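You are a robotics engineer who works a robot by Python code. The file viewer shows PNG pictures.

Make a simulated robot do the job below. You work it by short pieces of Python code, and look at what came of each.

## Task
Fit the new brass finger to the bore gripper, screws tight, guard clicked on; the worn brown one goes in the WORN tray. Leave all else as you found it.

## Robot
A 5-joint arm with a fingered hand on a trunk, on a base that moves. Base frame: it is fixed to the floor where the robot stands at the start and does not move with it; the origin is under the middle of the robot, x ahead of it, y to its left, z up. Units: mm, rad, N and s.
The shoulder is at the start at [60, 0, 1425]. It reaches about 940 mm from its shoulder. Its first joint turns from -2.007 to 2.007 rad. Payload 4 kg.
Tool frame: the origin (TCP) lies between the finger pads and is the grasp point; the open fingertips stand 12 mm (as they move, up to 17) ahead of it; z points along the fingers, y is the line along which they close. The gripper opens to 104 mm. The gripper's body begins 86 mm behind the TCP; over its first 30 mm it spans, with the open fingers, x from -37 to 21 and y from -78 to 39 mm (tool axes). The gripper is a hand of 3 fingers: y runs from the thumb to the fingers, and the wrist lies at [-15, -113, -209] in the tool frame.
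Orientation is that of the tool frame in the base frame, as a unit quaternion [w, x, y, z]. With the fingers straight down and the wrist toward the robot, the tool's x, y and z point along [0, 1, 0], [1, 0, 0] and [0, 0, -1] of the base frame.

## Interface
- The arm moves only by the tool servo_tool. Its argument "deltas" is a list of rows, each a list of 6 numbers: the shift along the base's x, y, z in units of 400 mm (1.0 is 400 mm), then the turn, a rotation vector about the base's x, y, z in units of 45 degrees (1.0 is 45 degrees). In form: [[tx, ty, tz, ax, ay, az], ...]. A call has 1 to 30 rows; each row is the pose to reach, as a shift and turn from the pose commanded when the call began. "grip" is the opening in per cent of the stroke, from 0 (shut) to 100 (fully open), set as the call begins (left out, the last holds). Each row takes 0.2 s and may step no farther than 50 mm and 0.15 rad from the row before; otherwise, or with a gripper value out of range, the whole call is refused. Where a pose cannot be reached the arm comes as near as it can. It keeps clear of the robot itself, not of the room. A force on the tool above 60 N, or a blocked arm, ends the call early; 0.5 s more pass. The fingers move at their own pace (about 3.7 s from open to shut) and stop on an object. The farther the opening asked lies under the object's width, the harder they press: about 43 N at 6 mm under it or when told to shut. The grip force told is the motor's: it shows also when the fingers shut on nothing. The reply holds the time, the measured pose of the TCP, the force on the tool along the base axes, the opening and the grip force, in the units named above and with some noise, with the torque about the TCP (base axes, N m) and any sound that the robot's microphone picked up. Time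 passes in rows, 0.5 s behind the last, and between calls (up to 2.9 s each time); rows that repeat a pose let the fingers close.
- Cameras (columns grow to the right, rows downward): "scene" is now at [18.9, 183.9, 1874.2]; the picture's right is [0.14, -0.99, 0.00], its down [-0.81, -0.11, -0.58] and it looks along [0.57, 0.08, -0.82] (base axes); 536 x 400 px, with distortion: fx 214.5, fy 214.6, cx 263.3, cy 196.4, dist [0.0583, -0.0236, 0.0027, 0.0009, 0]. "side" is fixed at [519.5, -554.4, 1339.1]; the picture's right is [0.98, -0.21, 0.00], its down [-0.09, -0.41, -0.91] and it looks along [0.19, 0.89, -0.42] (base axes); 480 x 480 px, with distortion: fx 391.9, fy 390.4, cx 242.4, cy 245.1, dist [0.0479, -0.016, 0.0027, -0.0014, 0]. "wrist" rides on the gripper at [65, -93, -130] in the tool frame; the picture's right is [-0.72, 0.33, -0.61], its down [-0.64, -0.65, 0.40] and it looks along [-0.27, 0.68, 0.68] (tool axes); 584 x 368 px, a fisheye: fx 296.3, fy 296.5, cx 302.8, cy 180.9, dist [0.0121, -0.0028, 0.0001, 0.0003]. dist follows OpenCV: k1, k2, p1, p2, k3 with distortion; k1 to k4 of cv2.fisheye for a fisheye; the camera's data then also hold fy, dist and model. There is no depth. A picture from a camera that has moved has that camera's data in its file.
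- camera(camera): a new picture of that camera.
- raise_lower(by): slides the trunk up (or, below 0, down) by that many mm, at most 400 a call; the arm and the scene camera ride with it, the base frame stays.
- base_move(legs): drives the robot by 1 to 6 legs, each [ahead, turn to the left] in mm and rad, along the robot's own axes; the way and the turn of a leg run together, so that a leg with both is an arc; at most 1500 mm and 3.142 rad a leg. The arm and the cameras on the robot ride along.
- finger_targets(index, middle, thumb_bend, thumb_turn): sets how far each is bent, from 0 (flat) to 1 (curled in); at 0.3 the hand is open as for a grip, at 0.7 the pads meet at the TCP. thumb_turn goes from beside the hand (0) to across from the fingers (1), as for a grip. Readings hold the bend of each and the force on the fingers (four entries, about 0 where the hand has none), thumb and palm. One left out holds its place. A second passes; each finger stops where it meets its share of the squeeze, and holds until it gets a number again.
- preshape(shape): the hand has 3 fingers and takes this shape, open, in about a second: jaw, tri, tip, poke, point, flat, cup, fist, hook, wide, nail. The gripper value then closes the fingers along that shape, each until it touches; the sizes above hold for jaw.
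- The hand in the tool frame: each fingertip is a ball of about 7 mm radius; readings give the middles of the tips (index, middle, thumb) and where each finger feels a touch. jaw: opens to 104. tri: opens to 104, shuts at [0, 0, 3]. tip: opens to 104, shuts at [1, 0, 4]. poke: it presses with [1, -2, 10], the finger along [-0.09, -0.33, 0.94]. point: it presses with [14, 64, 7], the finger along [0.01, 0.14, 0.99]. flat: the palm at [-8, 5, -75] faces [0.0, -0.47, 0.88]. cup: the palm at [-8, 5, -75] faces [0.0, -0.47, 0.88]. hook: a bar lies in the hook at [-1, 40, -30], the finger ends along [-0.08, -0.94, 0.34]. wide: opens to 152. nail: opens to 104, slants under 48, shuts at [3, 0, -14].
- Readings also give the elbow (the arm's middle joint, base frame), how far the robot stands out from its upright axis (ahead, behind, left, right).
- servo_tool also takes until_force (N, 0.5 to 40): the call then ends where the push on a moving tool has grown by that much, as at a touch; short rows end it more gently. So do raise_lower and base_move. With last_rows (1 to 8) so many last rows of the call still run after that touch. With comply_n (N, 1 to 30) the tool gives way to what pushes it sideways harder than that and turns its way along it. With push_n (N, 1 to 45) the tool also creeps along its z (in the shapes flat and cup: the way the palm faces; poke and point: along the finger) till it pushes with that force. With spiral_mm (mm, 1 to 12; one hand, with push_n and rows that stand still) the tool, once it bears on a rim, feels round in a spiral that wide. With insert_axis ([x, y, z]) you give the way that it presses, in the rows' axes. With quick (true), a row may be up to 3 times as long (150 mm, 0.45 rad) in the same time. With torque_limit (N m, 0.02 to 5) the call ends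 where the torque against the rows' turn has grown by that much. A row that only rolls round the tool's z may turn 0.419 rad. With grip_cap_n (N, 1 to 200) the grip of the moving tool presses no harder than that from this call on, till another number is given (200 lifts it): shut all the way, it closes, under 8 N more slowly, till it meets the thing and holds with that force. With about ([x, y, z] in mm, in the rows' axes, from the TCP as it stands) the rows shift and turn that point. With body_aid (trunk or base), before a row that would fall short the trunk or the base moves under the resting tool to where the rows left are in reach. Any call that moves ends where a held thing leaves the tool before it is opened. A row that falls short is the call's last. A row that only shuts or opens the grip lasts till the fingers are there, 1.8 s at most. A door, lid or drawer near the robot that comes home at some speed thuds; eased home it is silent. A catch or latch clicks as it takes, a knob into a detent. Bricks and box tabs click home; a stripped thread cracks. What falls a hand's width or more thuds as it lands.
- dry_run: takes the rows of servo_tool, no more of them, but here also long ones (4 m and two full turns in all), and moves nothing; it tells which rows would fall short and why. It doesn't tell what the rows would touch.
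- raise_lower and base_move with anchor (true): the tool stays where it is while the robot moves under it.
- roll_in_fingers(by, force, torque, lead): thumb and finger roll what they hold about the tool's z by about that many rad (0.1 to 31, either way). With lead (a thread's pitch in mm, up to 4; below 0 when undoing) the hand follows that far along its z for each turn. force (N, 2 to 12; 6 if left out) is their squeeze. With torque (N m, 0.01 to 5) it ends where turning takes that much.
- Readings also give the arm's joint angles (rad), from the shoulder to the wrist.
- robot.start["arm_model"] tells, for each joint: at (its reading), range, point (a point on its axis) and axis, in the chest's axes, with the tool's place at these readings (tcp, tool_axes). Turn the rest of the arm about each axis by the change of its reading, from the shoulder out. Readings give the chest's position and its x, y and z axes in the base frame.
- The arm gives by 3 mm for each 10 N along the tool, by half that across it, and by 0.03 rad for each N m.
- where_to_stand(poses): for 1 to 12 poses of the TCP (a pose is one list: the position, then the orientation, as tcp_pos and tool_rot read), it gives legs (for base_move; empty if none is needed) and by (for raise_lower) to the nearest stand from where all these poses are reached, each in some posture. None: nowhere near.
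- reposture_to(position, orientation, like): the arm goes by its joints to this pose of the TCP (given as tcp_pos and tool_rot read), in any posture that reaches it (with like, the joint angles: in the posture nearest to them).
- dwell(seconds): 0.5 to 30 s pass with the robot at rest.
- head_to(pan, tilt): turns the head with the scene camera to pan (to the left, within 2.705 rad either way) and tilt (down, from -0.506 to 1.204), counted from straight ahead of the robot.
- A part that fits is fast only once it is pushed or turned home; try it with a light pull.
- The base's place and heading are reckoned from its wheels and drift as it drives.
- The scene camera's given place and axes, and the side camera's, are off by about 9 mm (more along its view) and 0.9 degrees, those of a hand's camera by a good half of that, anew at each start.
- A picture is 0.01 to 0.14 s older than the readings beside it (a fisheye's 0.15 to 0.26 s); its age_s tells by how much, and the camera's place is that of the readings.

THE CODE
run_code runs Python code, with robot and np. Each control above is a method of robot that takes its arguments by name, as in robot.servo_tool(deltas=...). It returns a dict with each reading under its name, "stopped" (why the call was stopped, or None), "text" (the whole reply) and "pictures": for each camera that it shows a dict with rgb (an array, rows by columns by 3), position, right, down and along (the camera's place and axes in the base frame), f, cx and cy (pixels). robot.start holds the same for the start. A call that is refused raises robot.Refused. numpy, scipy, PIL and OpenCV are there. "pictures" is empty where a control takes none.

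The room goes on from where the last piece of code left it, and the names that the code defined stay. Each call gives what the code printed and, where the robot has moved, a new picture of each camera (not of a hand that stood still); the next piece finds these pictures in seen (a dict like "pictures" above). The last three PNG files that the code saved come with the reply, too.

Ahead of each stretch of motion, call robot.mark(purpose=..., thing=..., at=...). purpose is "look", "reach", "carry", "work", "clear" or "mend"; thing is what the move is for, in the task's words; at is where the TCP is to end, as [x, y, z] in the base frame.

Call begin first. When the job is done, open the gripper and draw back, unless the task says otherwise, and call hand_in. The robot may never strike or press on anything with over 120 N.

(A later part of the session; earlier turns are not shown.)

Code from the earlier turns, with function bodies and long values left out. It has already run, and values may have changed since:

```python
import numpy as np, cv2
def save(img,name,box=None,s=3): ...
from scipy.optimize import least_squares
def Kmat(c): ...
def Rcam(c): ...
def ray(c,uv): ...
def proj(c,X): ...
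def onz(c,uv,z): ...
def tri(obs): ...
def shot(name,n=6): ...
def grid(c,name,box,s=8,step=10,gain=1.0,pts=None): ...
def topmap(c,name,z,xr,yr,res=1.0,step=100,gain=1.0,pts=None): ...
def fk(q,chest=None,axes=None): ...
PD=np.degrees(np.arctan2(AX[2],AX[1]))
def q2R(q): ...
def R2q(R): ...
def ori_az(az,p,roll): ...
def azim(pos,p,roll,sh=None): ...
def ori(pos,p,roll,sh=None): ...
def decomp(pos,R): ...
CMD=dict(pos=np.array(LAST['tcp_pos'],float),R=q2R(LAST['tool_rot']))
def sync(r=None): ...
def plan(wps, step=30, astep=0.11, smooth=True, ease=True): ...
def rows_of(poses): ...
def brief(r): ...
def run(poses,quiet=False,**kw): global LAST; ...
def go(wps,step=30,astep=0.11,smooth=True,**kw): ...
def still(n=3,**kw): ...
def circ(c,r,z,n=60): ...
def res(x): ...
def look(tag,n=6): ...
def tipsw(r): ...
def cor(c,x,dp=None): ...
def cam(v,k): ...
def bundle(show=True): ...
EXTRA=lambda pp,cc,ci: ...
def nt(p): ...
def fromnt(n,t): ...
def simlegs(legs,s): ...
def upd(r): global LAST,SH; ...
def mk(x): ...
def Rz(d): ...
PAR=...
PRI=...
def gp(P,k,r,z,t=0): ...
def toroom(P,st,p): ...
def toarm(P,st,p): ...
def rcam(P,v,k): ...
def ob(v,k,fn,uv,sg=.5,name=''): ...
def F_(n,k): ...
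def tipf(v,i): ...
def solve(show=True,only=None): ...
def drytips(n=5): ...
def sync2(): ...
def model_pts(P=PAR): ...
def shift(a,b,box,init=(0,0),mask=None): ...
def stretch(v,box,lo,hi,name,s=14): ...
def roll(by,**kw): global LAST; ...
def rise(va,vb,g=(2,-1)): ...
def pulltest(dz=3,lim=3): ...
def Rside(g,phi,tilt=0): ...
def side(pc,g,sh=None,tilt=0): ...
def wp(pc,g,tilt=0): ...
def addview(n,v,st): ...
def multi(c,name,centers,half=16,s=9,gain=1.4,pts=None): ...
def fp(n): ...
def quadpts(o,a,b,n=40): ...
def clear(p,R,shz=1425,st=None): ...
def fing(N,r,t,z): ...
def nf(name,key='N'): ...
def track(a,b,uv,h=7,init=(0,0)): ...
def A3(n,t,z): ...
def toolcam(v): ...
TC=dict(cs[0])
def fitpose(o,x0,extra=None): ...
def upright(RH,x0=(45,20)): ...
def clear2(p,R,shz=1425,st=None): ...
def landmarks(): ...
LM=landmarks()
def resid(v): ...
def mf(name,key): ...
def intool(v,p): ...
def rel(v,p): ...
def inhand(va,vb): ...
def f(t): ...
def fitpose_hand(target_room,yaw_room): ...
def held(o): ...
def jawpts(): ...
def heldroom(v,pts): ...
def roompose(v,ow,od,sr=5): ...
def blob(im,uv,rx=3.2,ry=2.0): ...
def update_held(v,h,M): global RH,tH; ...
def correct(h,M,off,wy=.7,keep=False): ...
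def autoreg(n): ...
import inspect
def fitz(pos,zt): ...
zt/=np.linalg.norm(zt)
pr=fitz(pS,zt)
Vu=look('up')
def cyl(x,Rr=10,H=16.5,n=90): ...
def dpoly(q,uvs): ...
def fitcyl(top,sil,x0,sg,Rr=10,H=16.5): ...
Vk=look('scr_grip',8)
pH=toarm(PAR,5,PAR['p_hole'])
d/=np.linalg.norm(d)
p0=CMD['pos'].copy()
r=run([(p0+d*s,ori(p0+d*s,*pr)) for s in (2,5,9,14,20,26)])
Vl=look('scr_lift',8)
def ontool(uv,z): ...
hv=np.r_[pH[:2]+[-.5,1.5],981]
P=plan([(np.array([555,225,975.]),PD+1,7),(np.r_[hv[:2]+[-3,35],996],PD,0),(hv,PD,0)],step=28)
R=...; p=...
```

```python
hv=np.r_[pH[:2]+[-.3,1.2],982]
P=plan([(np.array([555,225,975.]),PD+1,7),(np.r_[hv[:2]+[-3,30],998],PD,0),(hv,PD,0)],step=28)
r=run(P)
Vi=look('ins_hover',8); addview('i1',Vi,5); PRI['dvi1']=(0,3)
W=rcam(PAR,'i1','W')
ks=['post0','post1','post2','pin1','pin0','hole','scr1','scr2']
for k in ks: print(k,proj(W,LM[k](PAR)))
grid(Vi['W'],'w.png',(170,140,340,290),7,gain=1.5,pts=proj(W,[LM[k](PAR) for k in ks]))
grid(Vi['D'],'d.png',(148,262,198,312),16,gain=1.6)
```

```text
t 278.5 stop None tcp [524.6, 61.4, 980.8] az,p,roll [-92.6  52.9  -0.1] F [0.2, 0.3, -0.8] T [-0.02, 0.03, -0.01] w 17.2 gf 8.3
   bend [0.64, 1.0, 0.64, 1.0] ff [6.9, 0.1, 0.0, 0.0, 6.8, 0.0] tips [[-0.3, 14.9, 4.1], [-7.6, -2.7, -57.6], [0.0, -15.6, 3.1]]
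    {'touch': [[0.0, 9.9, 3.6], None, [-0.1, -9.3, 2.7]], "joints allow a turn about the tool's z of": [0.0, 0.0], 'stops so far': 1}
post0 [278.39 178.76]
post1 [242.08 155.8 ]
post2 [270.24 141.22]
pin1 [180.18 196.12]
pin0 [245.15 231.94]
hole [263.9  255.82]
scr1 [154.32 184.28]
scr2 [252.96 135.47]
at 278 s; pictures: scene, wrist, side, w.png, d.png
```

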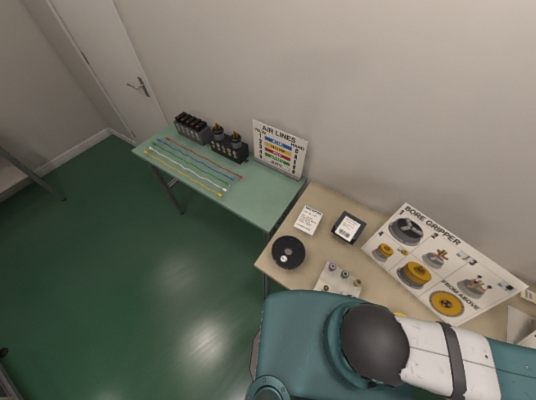

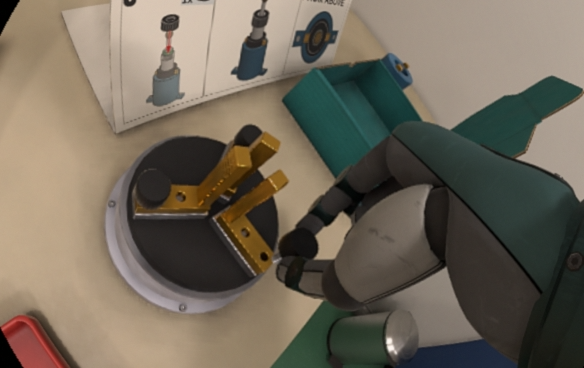

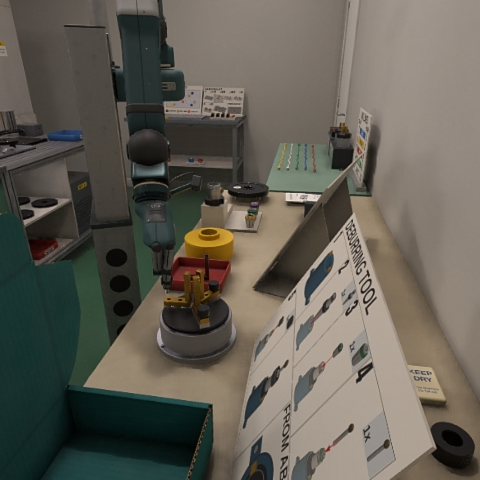

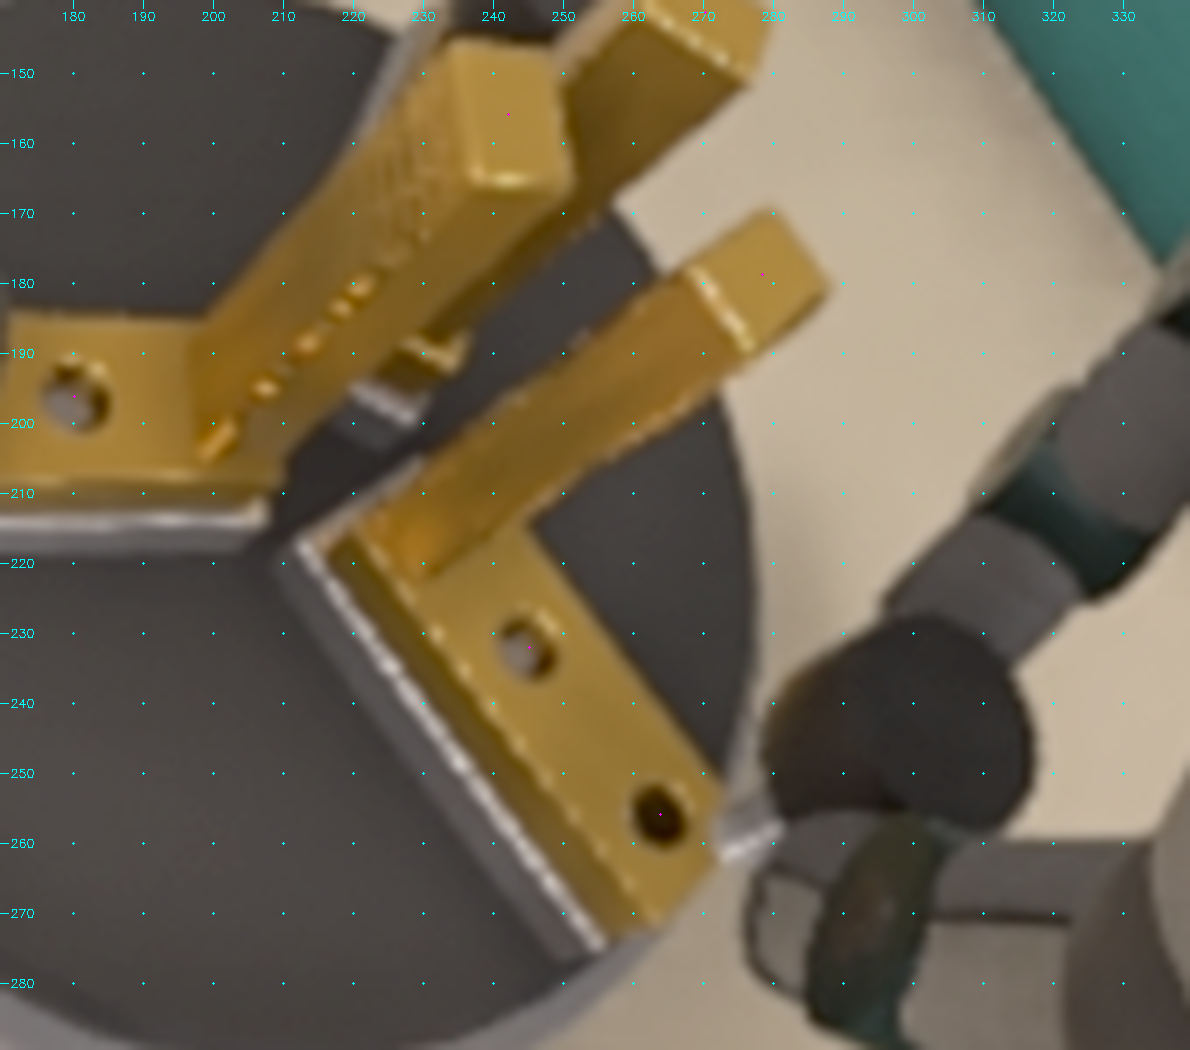

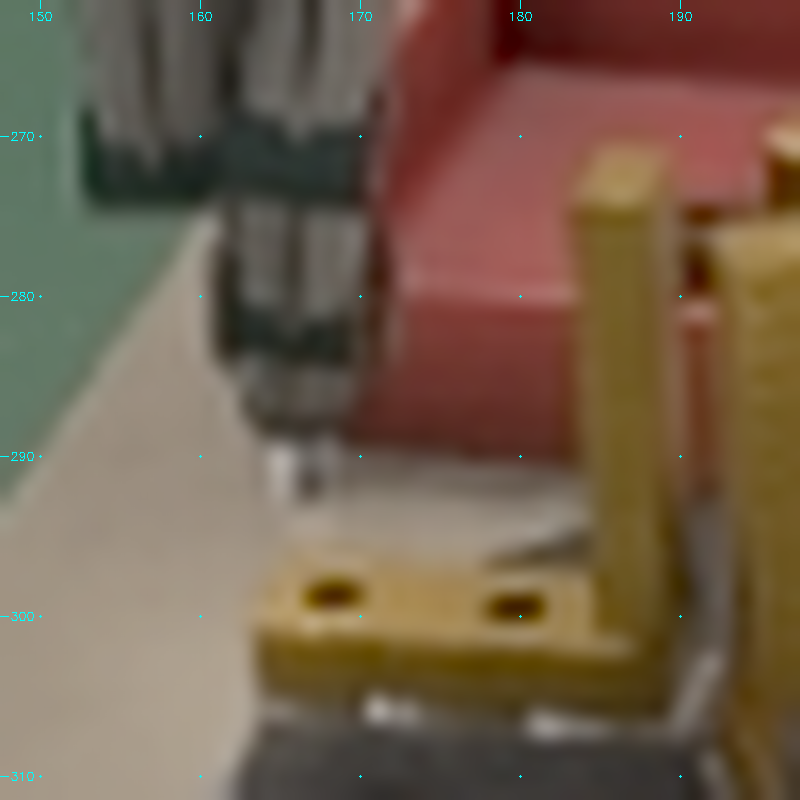

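```python
I1=dict(post0=(277.9,179.5),post1=(242.0,156.2),post2=(270.0,141.8),pin1=(180.4,196.3),pin0=(244.8,232.2),hole=(263.8,256.0))
for k,uv in I1.items(): ob('i1','W',LM[k],uv,.5,k)
solve(show=False,only=['dvi1','p_hole']); resid('i1'); print(PAR['dvi1'],PAR['p_hole'])
print('hole in tool',intool('i1',PAR['p_hole']))
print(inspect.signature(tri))
W=rcam(PAR,'i1','W'); D=rcam(PAR,'i1','D')
Db=shot('side',20); Wb=shot('wrist',16)
grid(Db,'d.png',(156,282,178,304),36,step=2,gain=1.0)
grid(Wb,'w.png',(262,244,290,272),30,step=2,gain=1.3)
grid(Vl['W'],'w2.png',(262,244,290,272),30,step=2,gain=1.3)
df=Db['rgb'].astype(float).mean(2)-Vu['D']['rgb'].astype(float).mean(2)
print(np.arange(161,173)); 
for y in range(287,297): print(y,np.round(df[y,161:173]).astype(int))
```

```text
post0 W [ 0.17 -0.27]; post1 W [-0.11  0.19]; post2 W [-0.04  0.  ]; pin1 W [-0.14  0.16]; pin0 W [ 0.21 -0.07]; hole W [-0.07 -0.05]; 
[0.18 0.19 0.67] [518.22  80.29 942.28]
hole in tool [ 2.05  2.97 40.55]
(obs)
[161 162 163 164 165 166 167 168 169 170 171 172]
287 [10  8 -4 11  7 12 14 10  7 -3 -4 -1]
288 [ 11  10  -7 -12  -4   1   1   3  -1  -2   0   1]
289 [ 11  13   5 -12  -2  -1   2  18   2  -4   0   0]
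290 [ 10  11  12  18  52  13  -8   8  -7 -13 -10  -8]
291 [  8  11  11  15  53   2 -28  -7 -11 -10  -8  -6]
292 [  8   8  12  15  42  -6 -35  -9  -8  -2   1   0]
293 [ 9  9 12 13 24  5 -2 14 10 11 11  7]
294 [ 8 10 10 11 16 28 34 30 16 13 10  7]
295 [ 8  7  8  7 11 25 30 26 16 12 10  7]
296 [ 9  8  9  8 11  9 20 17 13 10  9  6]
at 278 s; pictures: d.png, w.png, w2.png
```

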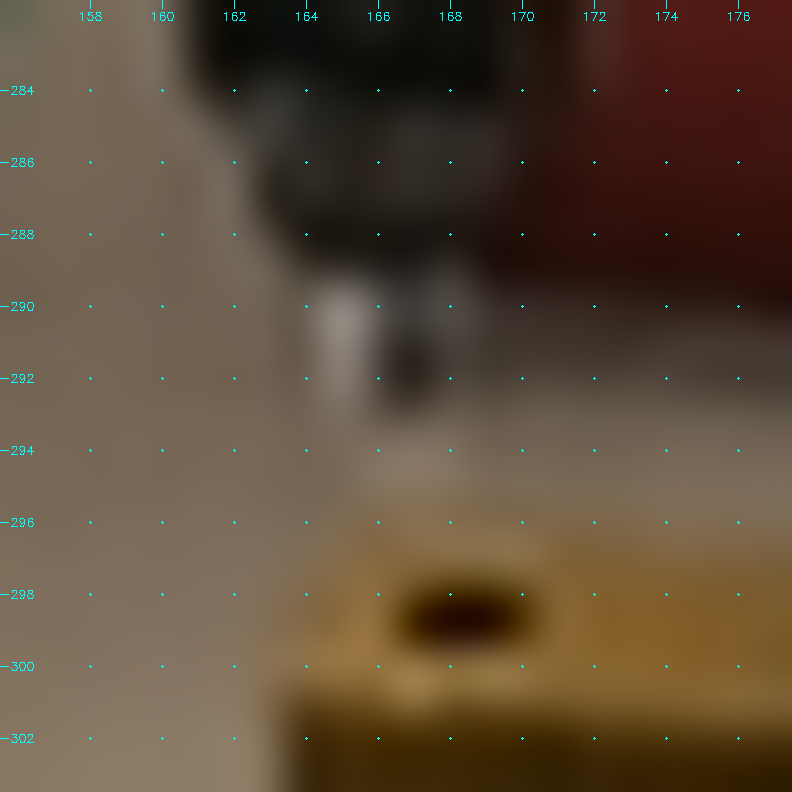

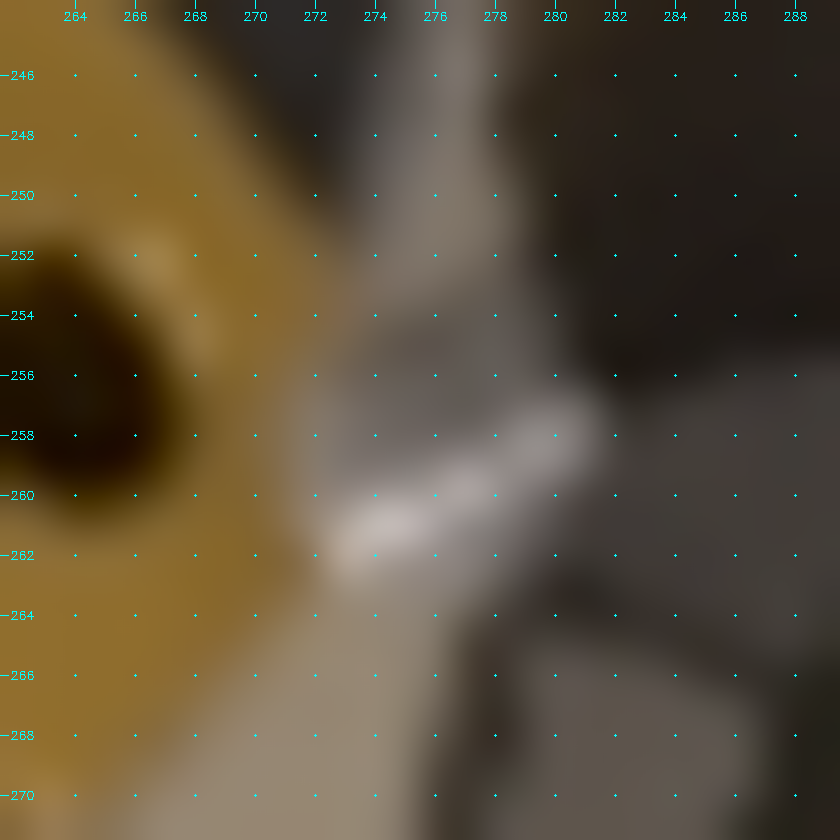

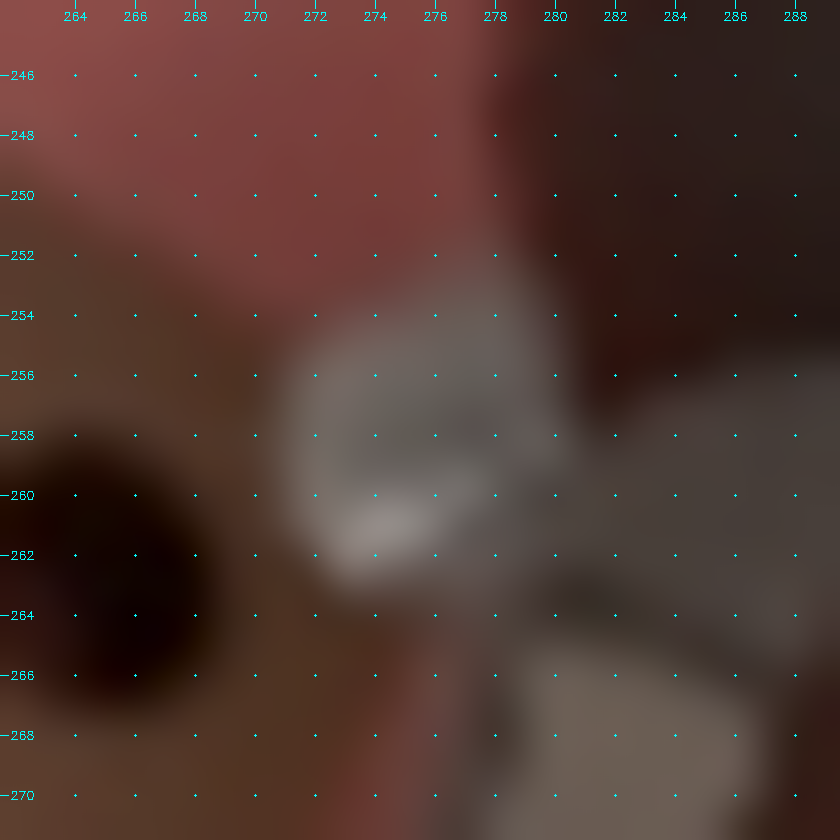

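```python
def tri2(v,uw,ud,sw=.3,sd=(.25,.6)):
    W=rcam(PAR,v,'W'); D=rcam(PAR,v,'D')
    s=least_squares(lambda p:np.r_[(proj(W,p)-uw)/sw,(proj(D,p)-ud)/np.array(sd)],PAR['p_hole']+[0,0,12]); return s.x,s.fun
pt,f=tri2('i1',(274.9,259.0),(166.5,292.3)); print(pt,f,pt-PAR['p_hole'],intool('i1',pt))
ph=onz(W,(304.2,244.0),PAR['p_hole'][2]+40.55+3.6); print(ph,intool('i1',ph),proj(D,ph),proj(D,ph-[0,0,8]))
stretch({'W':Wb},(272,222,322,272),5,70,'w2.png',20)
g=Db['rgb'].astype(float)
for y in (279,281,283): print(y,np.round(g[y,157:177,0]).astype(int))
for t in ([0,0,25],[0,0,27],[0,0,29],[.2,.3,27]): print(t,proj(TC,t))
```

```text
[515.33  84.03 954.78] [-0.34 -0.25 -0.92 -0.71] [-2.89  3.74 12.5 ] [-0.95 -0.67 28.04]
[516.44  82.32 986.43] [ 0.2   1.02 -3.6 ] [165.72 277.17] [166.03 281.05]
279 [ 67 102 122 106  41  18  48  54  39  30  58  61  63  45  27  56 112 118 119 119]
281 [111 120 125 112  42  11  18  25  30  33  46  46  35  38  32  62  77  82  85  87]
283 [116 118 119 114  45  12  14  13  13  14  10  13  17  35  37  66  71  73  75  75]
[0, 0, 25] [276.63 256.32]
[0, 0, 27] [274.95 256.97]
[0, 0, 29] [273.31 257.6 ]
[0.2, 0.3, 27] [274.9  256.43]
at 278 s; pictures: w2.png
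```

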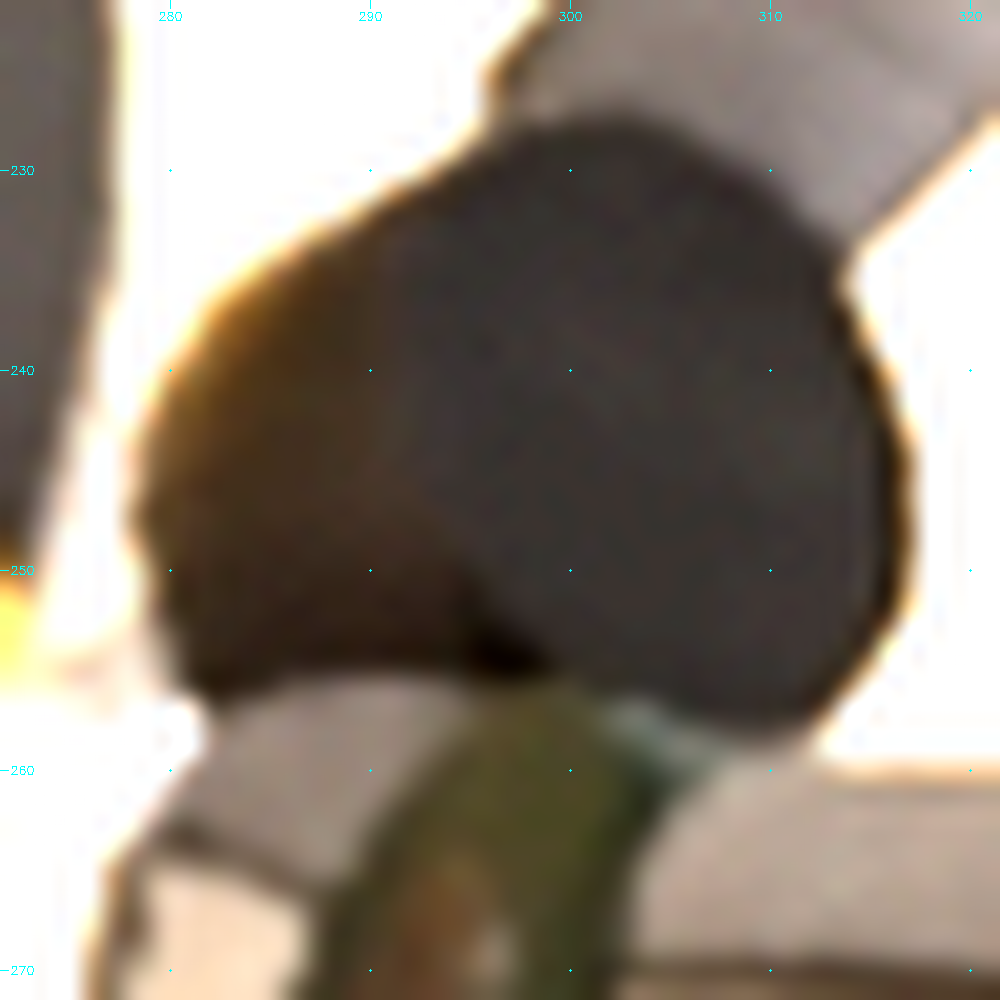

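```python
def dvec(droom): return np.array(droom)@Rz(PAR['st5'][2])
p=CMD['pos']+dvec([2.8,-3.6,-6.5])
r=go([(p,PD,0)],step=3)
def reg2(n,v,prev):
    addview(n,v,5); PRI['dv'+n]=(PAR['dv'+prev].copy(),2.5); PAR['dv'+n]=PAR['dv'+prev].copy(); W=rcam(PAR,n,'W')
    for k,uv in I2.items():
        try: ob(n,'W',LM[k],track(Vi['W']['rgb'],v['W']['rgb'],np.array(uv),HH[k],proj(W,LM[k](PAR))-uv),.5,k)
        except Exception as e: print('trk',k,e)
    solve(show=False,only=['dv'+n]); resid(n); print('dv',PAR['dv'+n],'hole in tool',intool(n,PAR['p_hole']))
W1=rcam(PAR,'i1','W')
I2={k:tuple(proj(W1,LM[k](PAR))) for k in ['post0','post1','post2','pin1','pin0','scr1']}; HH=dict(post0=11,post1=11,post2=11,pin1=7,pin0=7,scr1=19)
Vj=look('ins2',10); reg2('i2',Vj,'i1')
grid(Vj['W'],'w.png',(235,220,325,285),11,gain=1.4)
grid(Vj['D'],'d.png',(156,282,178,304),36,step=2,gain=1.2)
```

```text
t 279.5 stop None tcp [528.8, 58.8, 977.1] az,p,roll [-92.2  52.9  -0. ] F [-0.7, 0.1, -0.5] T [0.0, -0.01, -0.01] w 17.2 gf 8.2
   bend [0.64, 1.0, 0.64, 1.0] ff [6.9, 0.0, 0.0, 0.1, 6.8, 0.0] tips [[-0.3, 14.9, 4.1], [-7.6, -2.7, -57.6], [0.0, -15.6, 3.1]]
    {'touch': [[0.9, 10.1, 3.7], None, [0.2, -10.1, 2.9]], "joints allow a turn about the tool's z of": [0.0, 0.0], 'stops so far': 1}
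post0 W [0.01 0.14]; post1 W [-0.08  0.19]; post2 W [ 0.27 -0.09]; pin1 W [-0.04  0.13]; pin0 W [-0.18 -0.02]; scr1 W [ 0.04 -0.47]; 
dv [-0.29 -0.13  1.82] hole in tool [-1.68 -0.52 35.16]
at 280 s; pictures: scene, wrist, side, w.png, d.png
```

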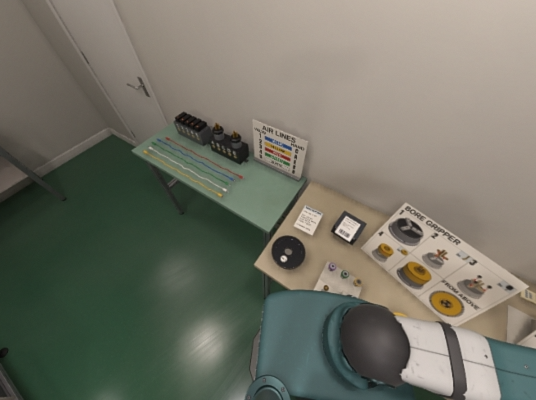

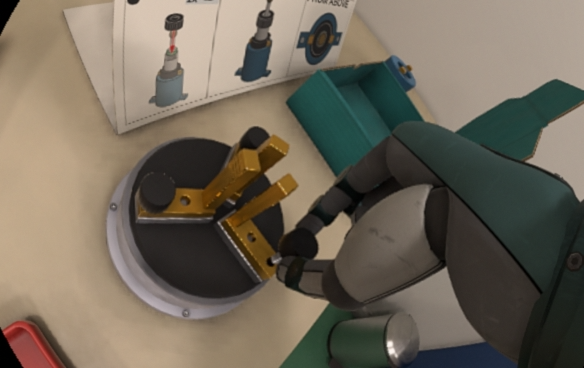

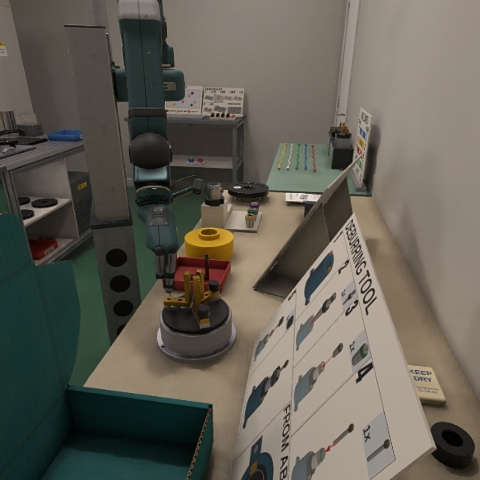

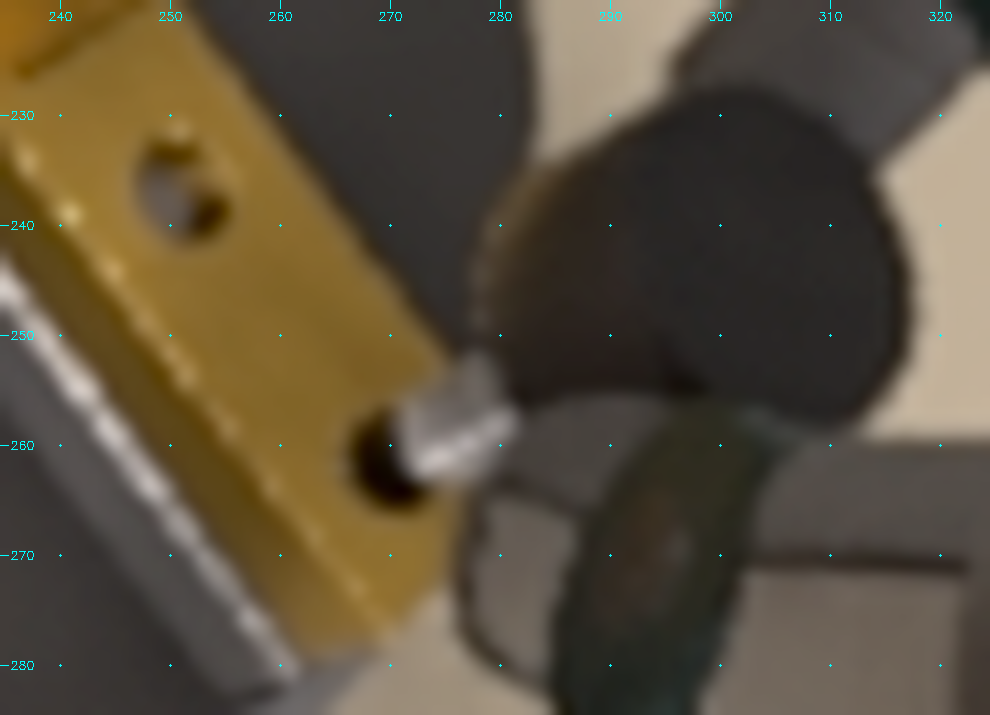

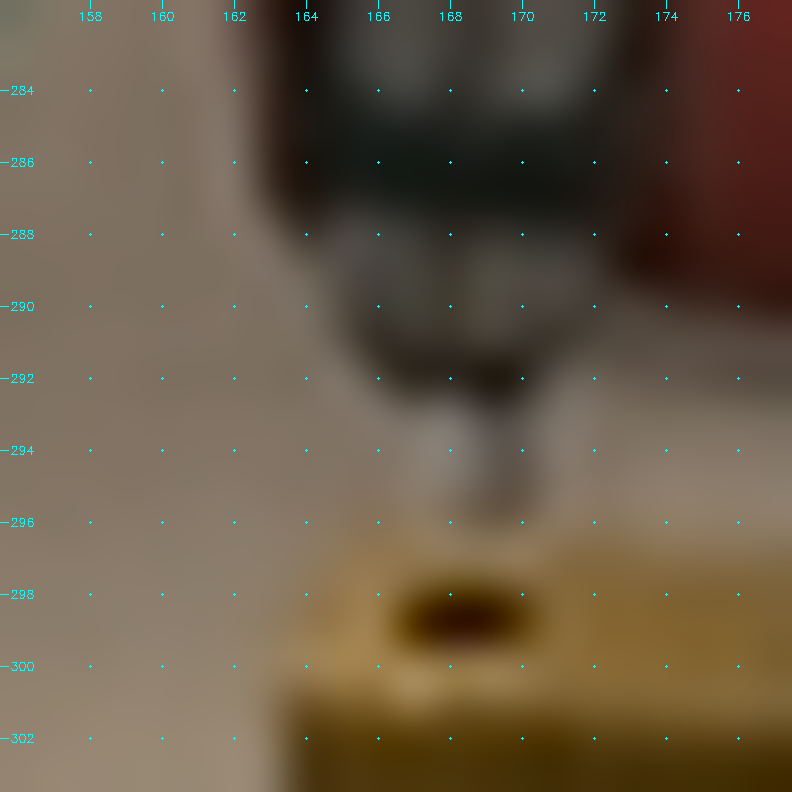

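```python
p0=CMD['pos'].copy(); q=p0+dvec([-.8,-.1,0]); R0=ori(q,PD,0)
P=[(q+[0,0,-z],R0) for z in np.r_[1.5,3,4.5,np.arange(5.6,19.5,1.1)]]
r=run(P,until_force=2)
print(r['text'][-300:])
if r['stopped']: CMD['R']=R0; sync2()
print(CMD['pos']-q)
Vm=look('ins3',10); reg2('i3',Vm,'i2')
grid(Vm['W'],'w.png',(235,200,335,285),10,gain=1.4)
grid(Vm['D'],'d.png',(154,280,190,310),26,step=2,gain=1.3)
```

```text
t 281.1 stop stopped in row 5: the force on the tool changed by as much as was asked; the commanded pose now lies on the row's line, as far along as the tool got tcp [528.0, 55.8, 970.9] az,p,roll [-92.3  52.9  -0.1] F [-0.4, 1.1, 0.9] T [0.0, 0.0, 0.01] w 17.4 gf 7.9
   bend [0.64, 1.0, 0.63, 1.0] ff [6.8, 0.0, 0.1, 0.0, 7.3, 0.0] tips [[-0.3, 14.9, 4.1], [-7.6, -2.7, -57.6], [0.0, -15.6, 3.1]]
    {'touch': [[0.1, 9.9, 3.9], None, [-0.5, -9.6, 3.6]], "joints allow a turn about the tool's z of": [0.0, 0.0], 'stops so far': 1, 'stopped in row 5': "the force on the tool changed by as much as was asked; the commanded pose now lies on the row's line, as far along as the tool got"}
ition: [479.5, 699.1, 1424.8]
chest axes: [[0.997, 0.0777, 0.0], [-0.0777, 0.997, 0.0], [0.0, 0.0, 1.0]]
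head pan, tilt: [0.138, 0.956]
stops so far: 1
stopped in row 5: the force on the tool changed by as much as was asked; the commanded pose now lies on the row's line, as far along as the tool got
[-0.05  0.44 -5.1 ]
post0 W [0.29 0.23]; post1 W [-0.05  0.83]; post2 W [-0.45 -0.61]; pin1 W [ 0.27 -0.04]; pin0 W [-0.2   0.27]; scr1 W [ 0.07 -1.93]; 
dv [ 0.72 -0.89  0.19] hole in tool [-1.85 -2.76 28.4 ]
at 281 s; pictures: scene, wrist, side, w.png, d.png
```

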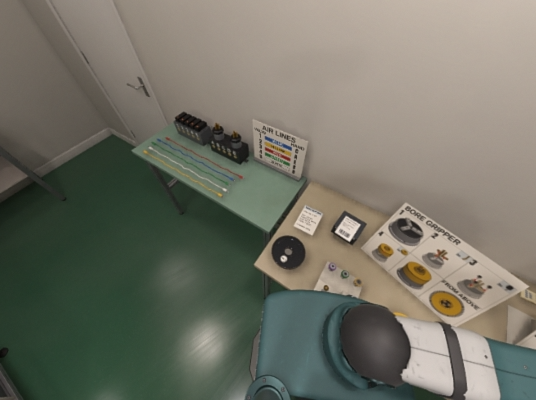

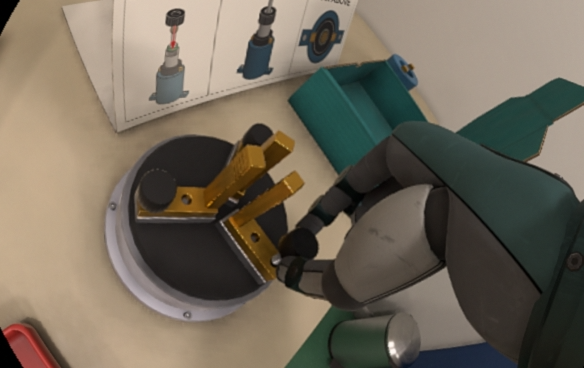

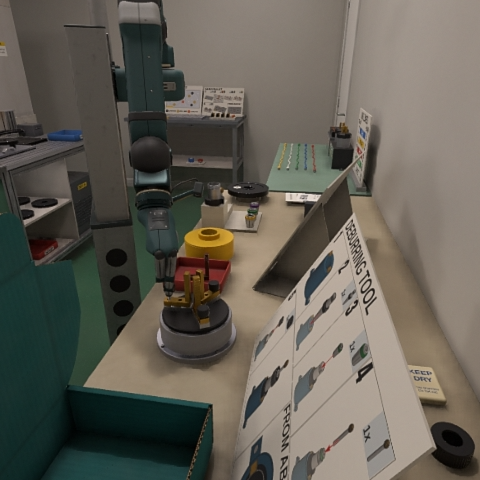

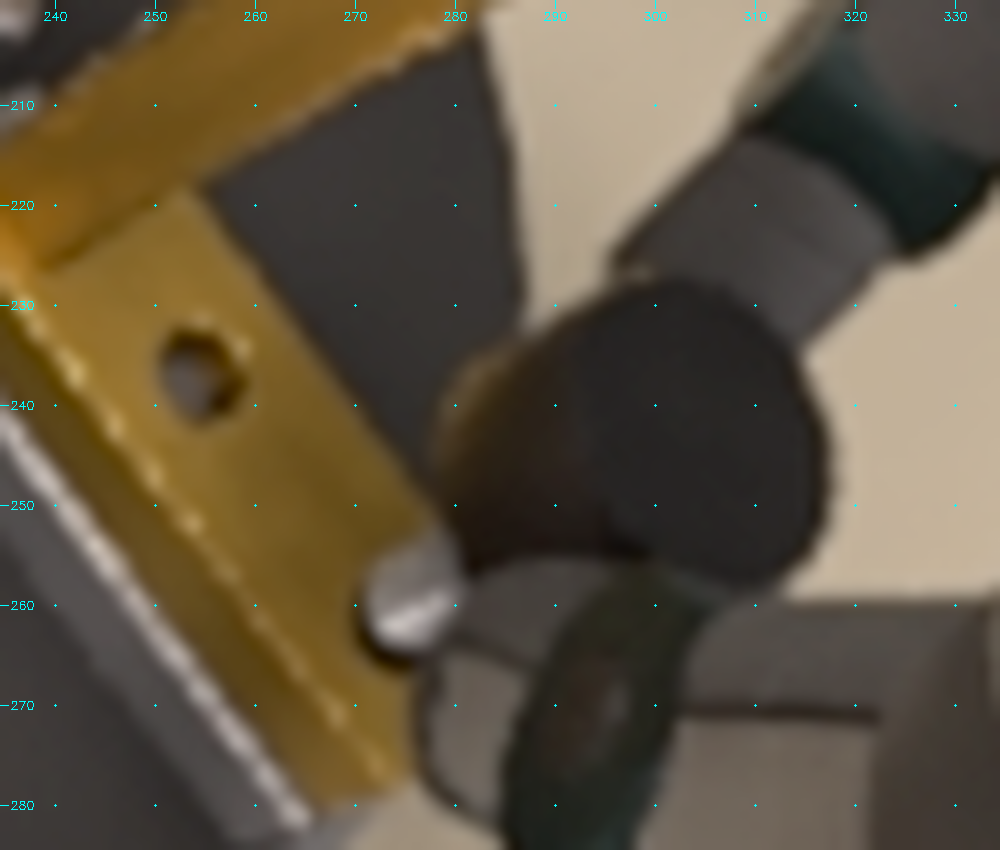

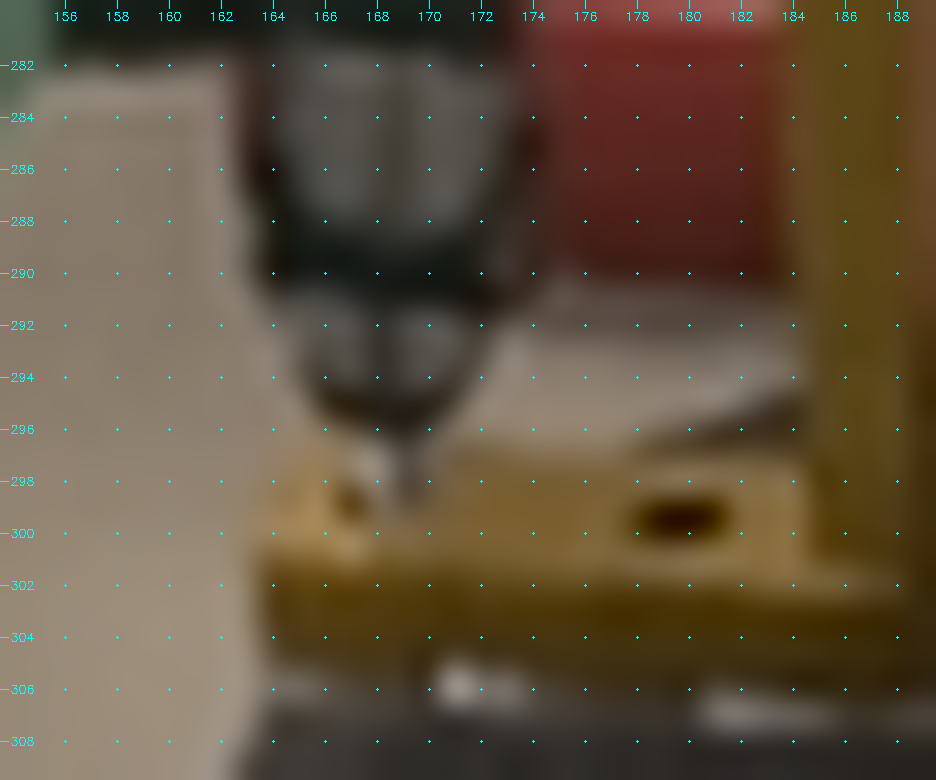

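```python
p0=CMD['pos'].copy(); q=p0+np.array([-.7,1.8,0]); R0=ori(q,PD,0)
P=[(q+[0,0,-z],R0) for z in np.r_[-.3,0,np.arange(.8,13.5,1.)]]
r=run(P,until_force=2)
if r['stopped']: CMD['R']=R0; sync2()
print(CMD['pos']-q)
I2.pop('scr1',None)
Vm=look('ins4',10); reg2('i4',Vm,'i3')
grid(Vm['W'],'w.png',(235,200,335,285),10,gain=1.4)
grid(Vm['D'],'d.png',(154,280,190,310),26,step=2,gain=1.3)
```

```text
t 284.5 stop stopped in row 14: the force on the tool changed by as much as was asked; the commanded pose now lies on the row's line, as far along as the tool got tcp [528.1, 58.5, 959.0] az,p,roll [-92.3  52.8  -0.1] F [0.6, 1.1, -0.2] T [0.0, 0.01, -0.02] w 17.8 gf 6.9
   bend [0.64, 1.0, 0.64, 1.0] ff [5.4, 0.0, 0.0, 0.1, 6.0, 0.0] tips [[1.0, 14.9, 4.3], [-7.8, -2.8, -58.3], [0.0, -15.6, 3.1]]
    {'touch': [[0.0, 10.1, 4.2], None, [-1.2, -10.4, 3.3]], "joints allow a turn about the tool's z of": [0.0, 0.0], 'stops so far': 1, 'stopped in row 14': "the force on the tool changed by as much as was asked; the commanded pose now lies on the row's line, as far along as the tool got"}
[  0.06  -0.09 -10.77]
post0 W [-0.26 -0.03]; post1 W [-0.05  0.64]; post2 W [ 0.15 -1.24]; pin1 W [-0.01  0.16]; pin0 W [ 0.25 -0.1 ]; 
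dv [-0.19 -1.01  0.29] hole in tool [-1.72 -0.04 17.04]
at 284 s; pictures: scene, wrist, side, w.png, d.png
```

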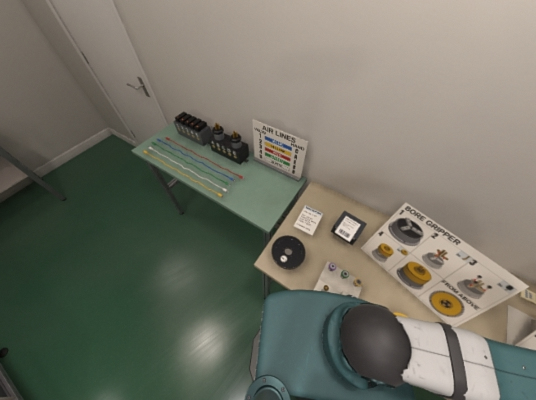

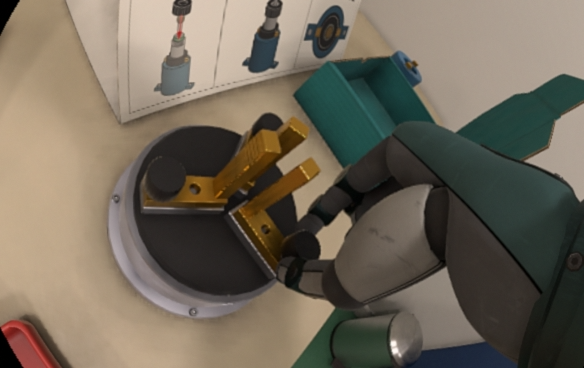

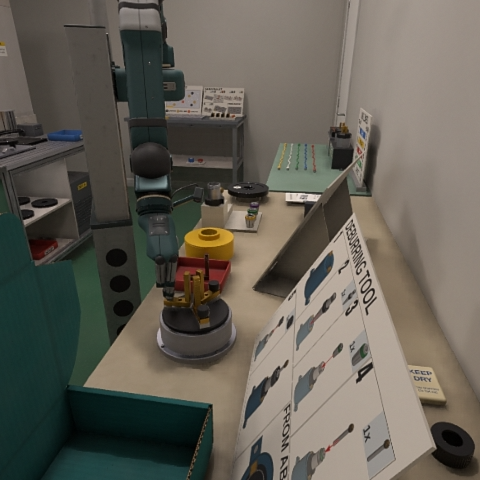

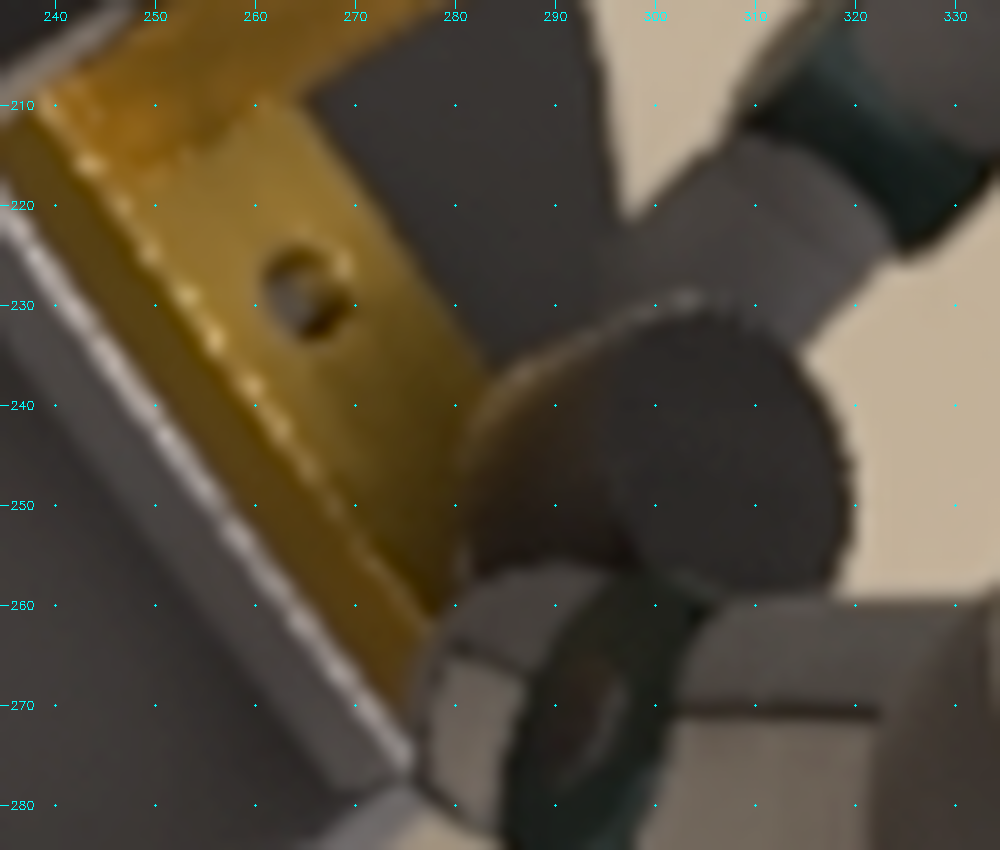

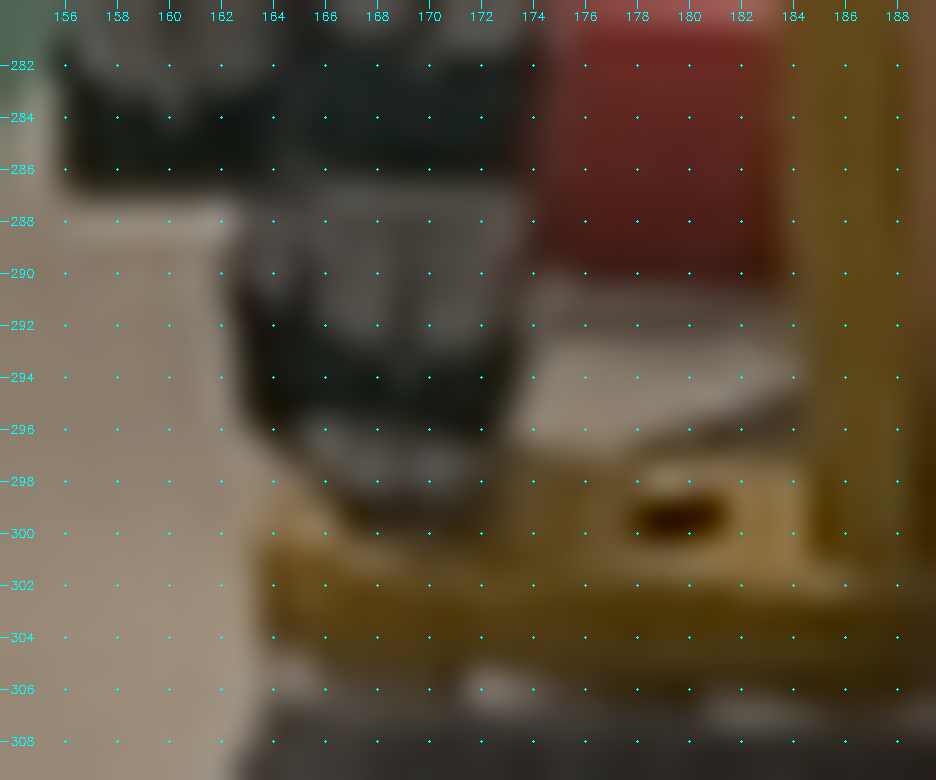

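```python
robot.mark(purpose='work',thing='thumb screw',at=[526.,59.,956.])
q=CMD['pos']+np.array([-1.6,.3,-.5]); R0=ori(q,PD,0)
r=run([(q,R0)]*2)
r=roll(6.5,force=8,torque=0.06)
print(r['text'][-400:])
CMD['R']=R0; sync2(); print(CMD['pos']-q)
Vm=look('tight1',10); reg2('i5',Vm,'i4')
grid(Vm['W'],'w.png',(235,200,335,285),10,gain=1.6)
grid(Vm['D'],'d.png',(154,280,190,310),26,step=2,gain=1.3)
```

```text
t 285.2 stop None tcp [525.7, 60.2, 960.8] az,p,roll [-92.6  52.9  -0.3] F [2.0, 1.2, 0.0] T [0.01, 0.0, 0.02] w 18.7 gf 3.3
   bend [0.64, 0.99, 0.63, 1.0] ff [2.8, 0.0, 0.0, 0.0, 3.3, 0.0] tips [[-0.3, 15.4, 3.5], [-8.5, -3.1, -55.7], [1.0, -15.4, 3.1]]
    {'touch': [[-1.2, 10.3, 3.8], None, [-0.2, -9.5, 2.9]], "joints allow a turn about the tool's z of": [0.0, 0.0], 'stops so far': 1}
t 305.7 stop None tcp [525.1, 58.7, 959.1] az,p,roll [-92.6  52.9  -0.3] F [0.7, -0.1, -0.5] T [-0.03, 0.02, -0.05] w 25.9 gf 0.0
   bend [0.61, 0.94, 0.63, 1.0] ff [0.0, 0.1, 0.0, 0.0, 0.0, 0.0] tips [[7.2, 19.2, 3.8], [-7.8, -2.8, -48.3], [-5.9, -19.9, 3.3]]
    {'stops so far': 1, 'fingers rolled': 6.493, 'strokes': 10}
 1.33, 0.0, 1.351, 0.0, -0.188, -0.005]
elbow: [525.3, 367.0, 1469.7]
trunk travel left (down, up): [-938.0, 52.0]
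robot x, y, heading: [480.9, 696.9, 0.075]
stands out: [286.0, 286.0, 326.0, 687.0]
chest position: [479.5, 698.9, 1424.9]
chest axes: [[0.997, 0.0778, 0.0], [-0.0778, 0.997, 0.0001], [0.0, -0.0001, 1.0]]
head pan, tilt: [0.138, 0.956]
stops so far: 1
fingers rolled: 6.493
strokes: 10
[-0.17  0.37 -0.2 ]
post0 W [-0.26 -0.14]; post1 W [0.12 0.54]; post2 W [-0.21 -1.28]; pin1 W [ 0.04 -0.01]; pin0 W [0.42 0.27]; 
dv [ 0.67 -0.79 -0.04] hole in tool [ 0.14  0.18 17.32]
at 306 s; pictures: scene, wrist, side, w.png, d.png
```

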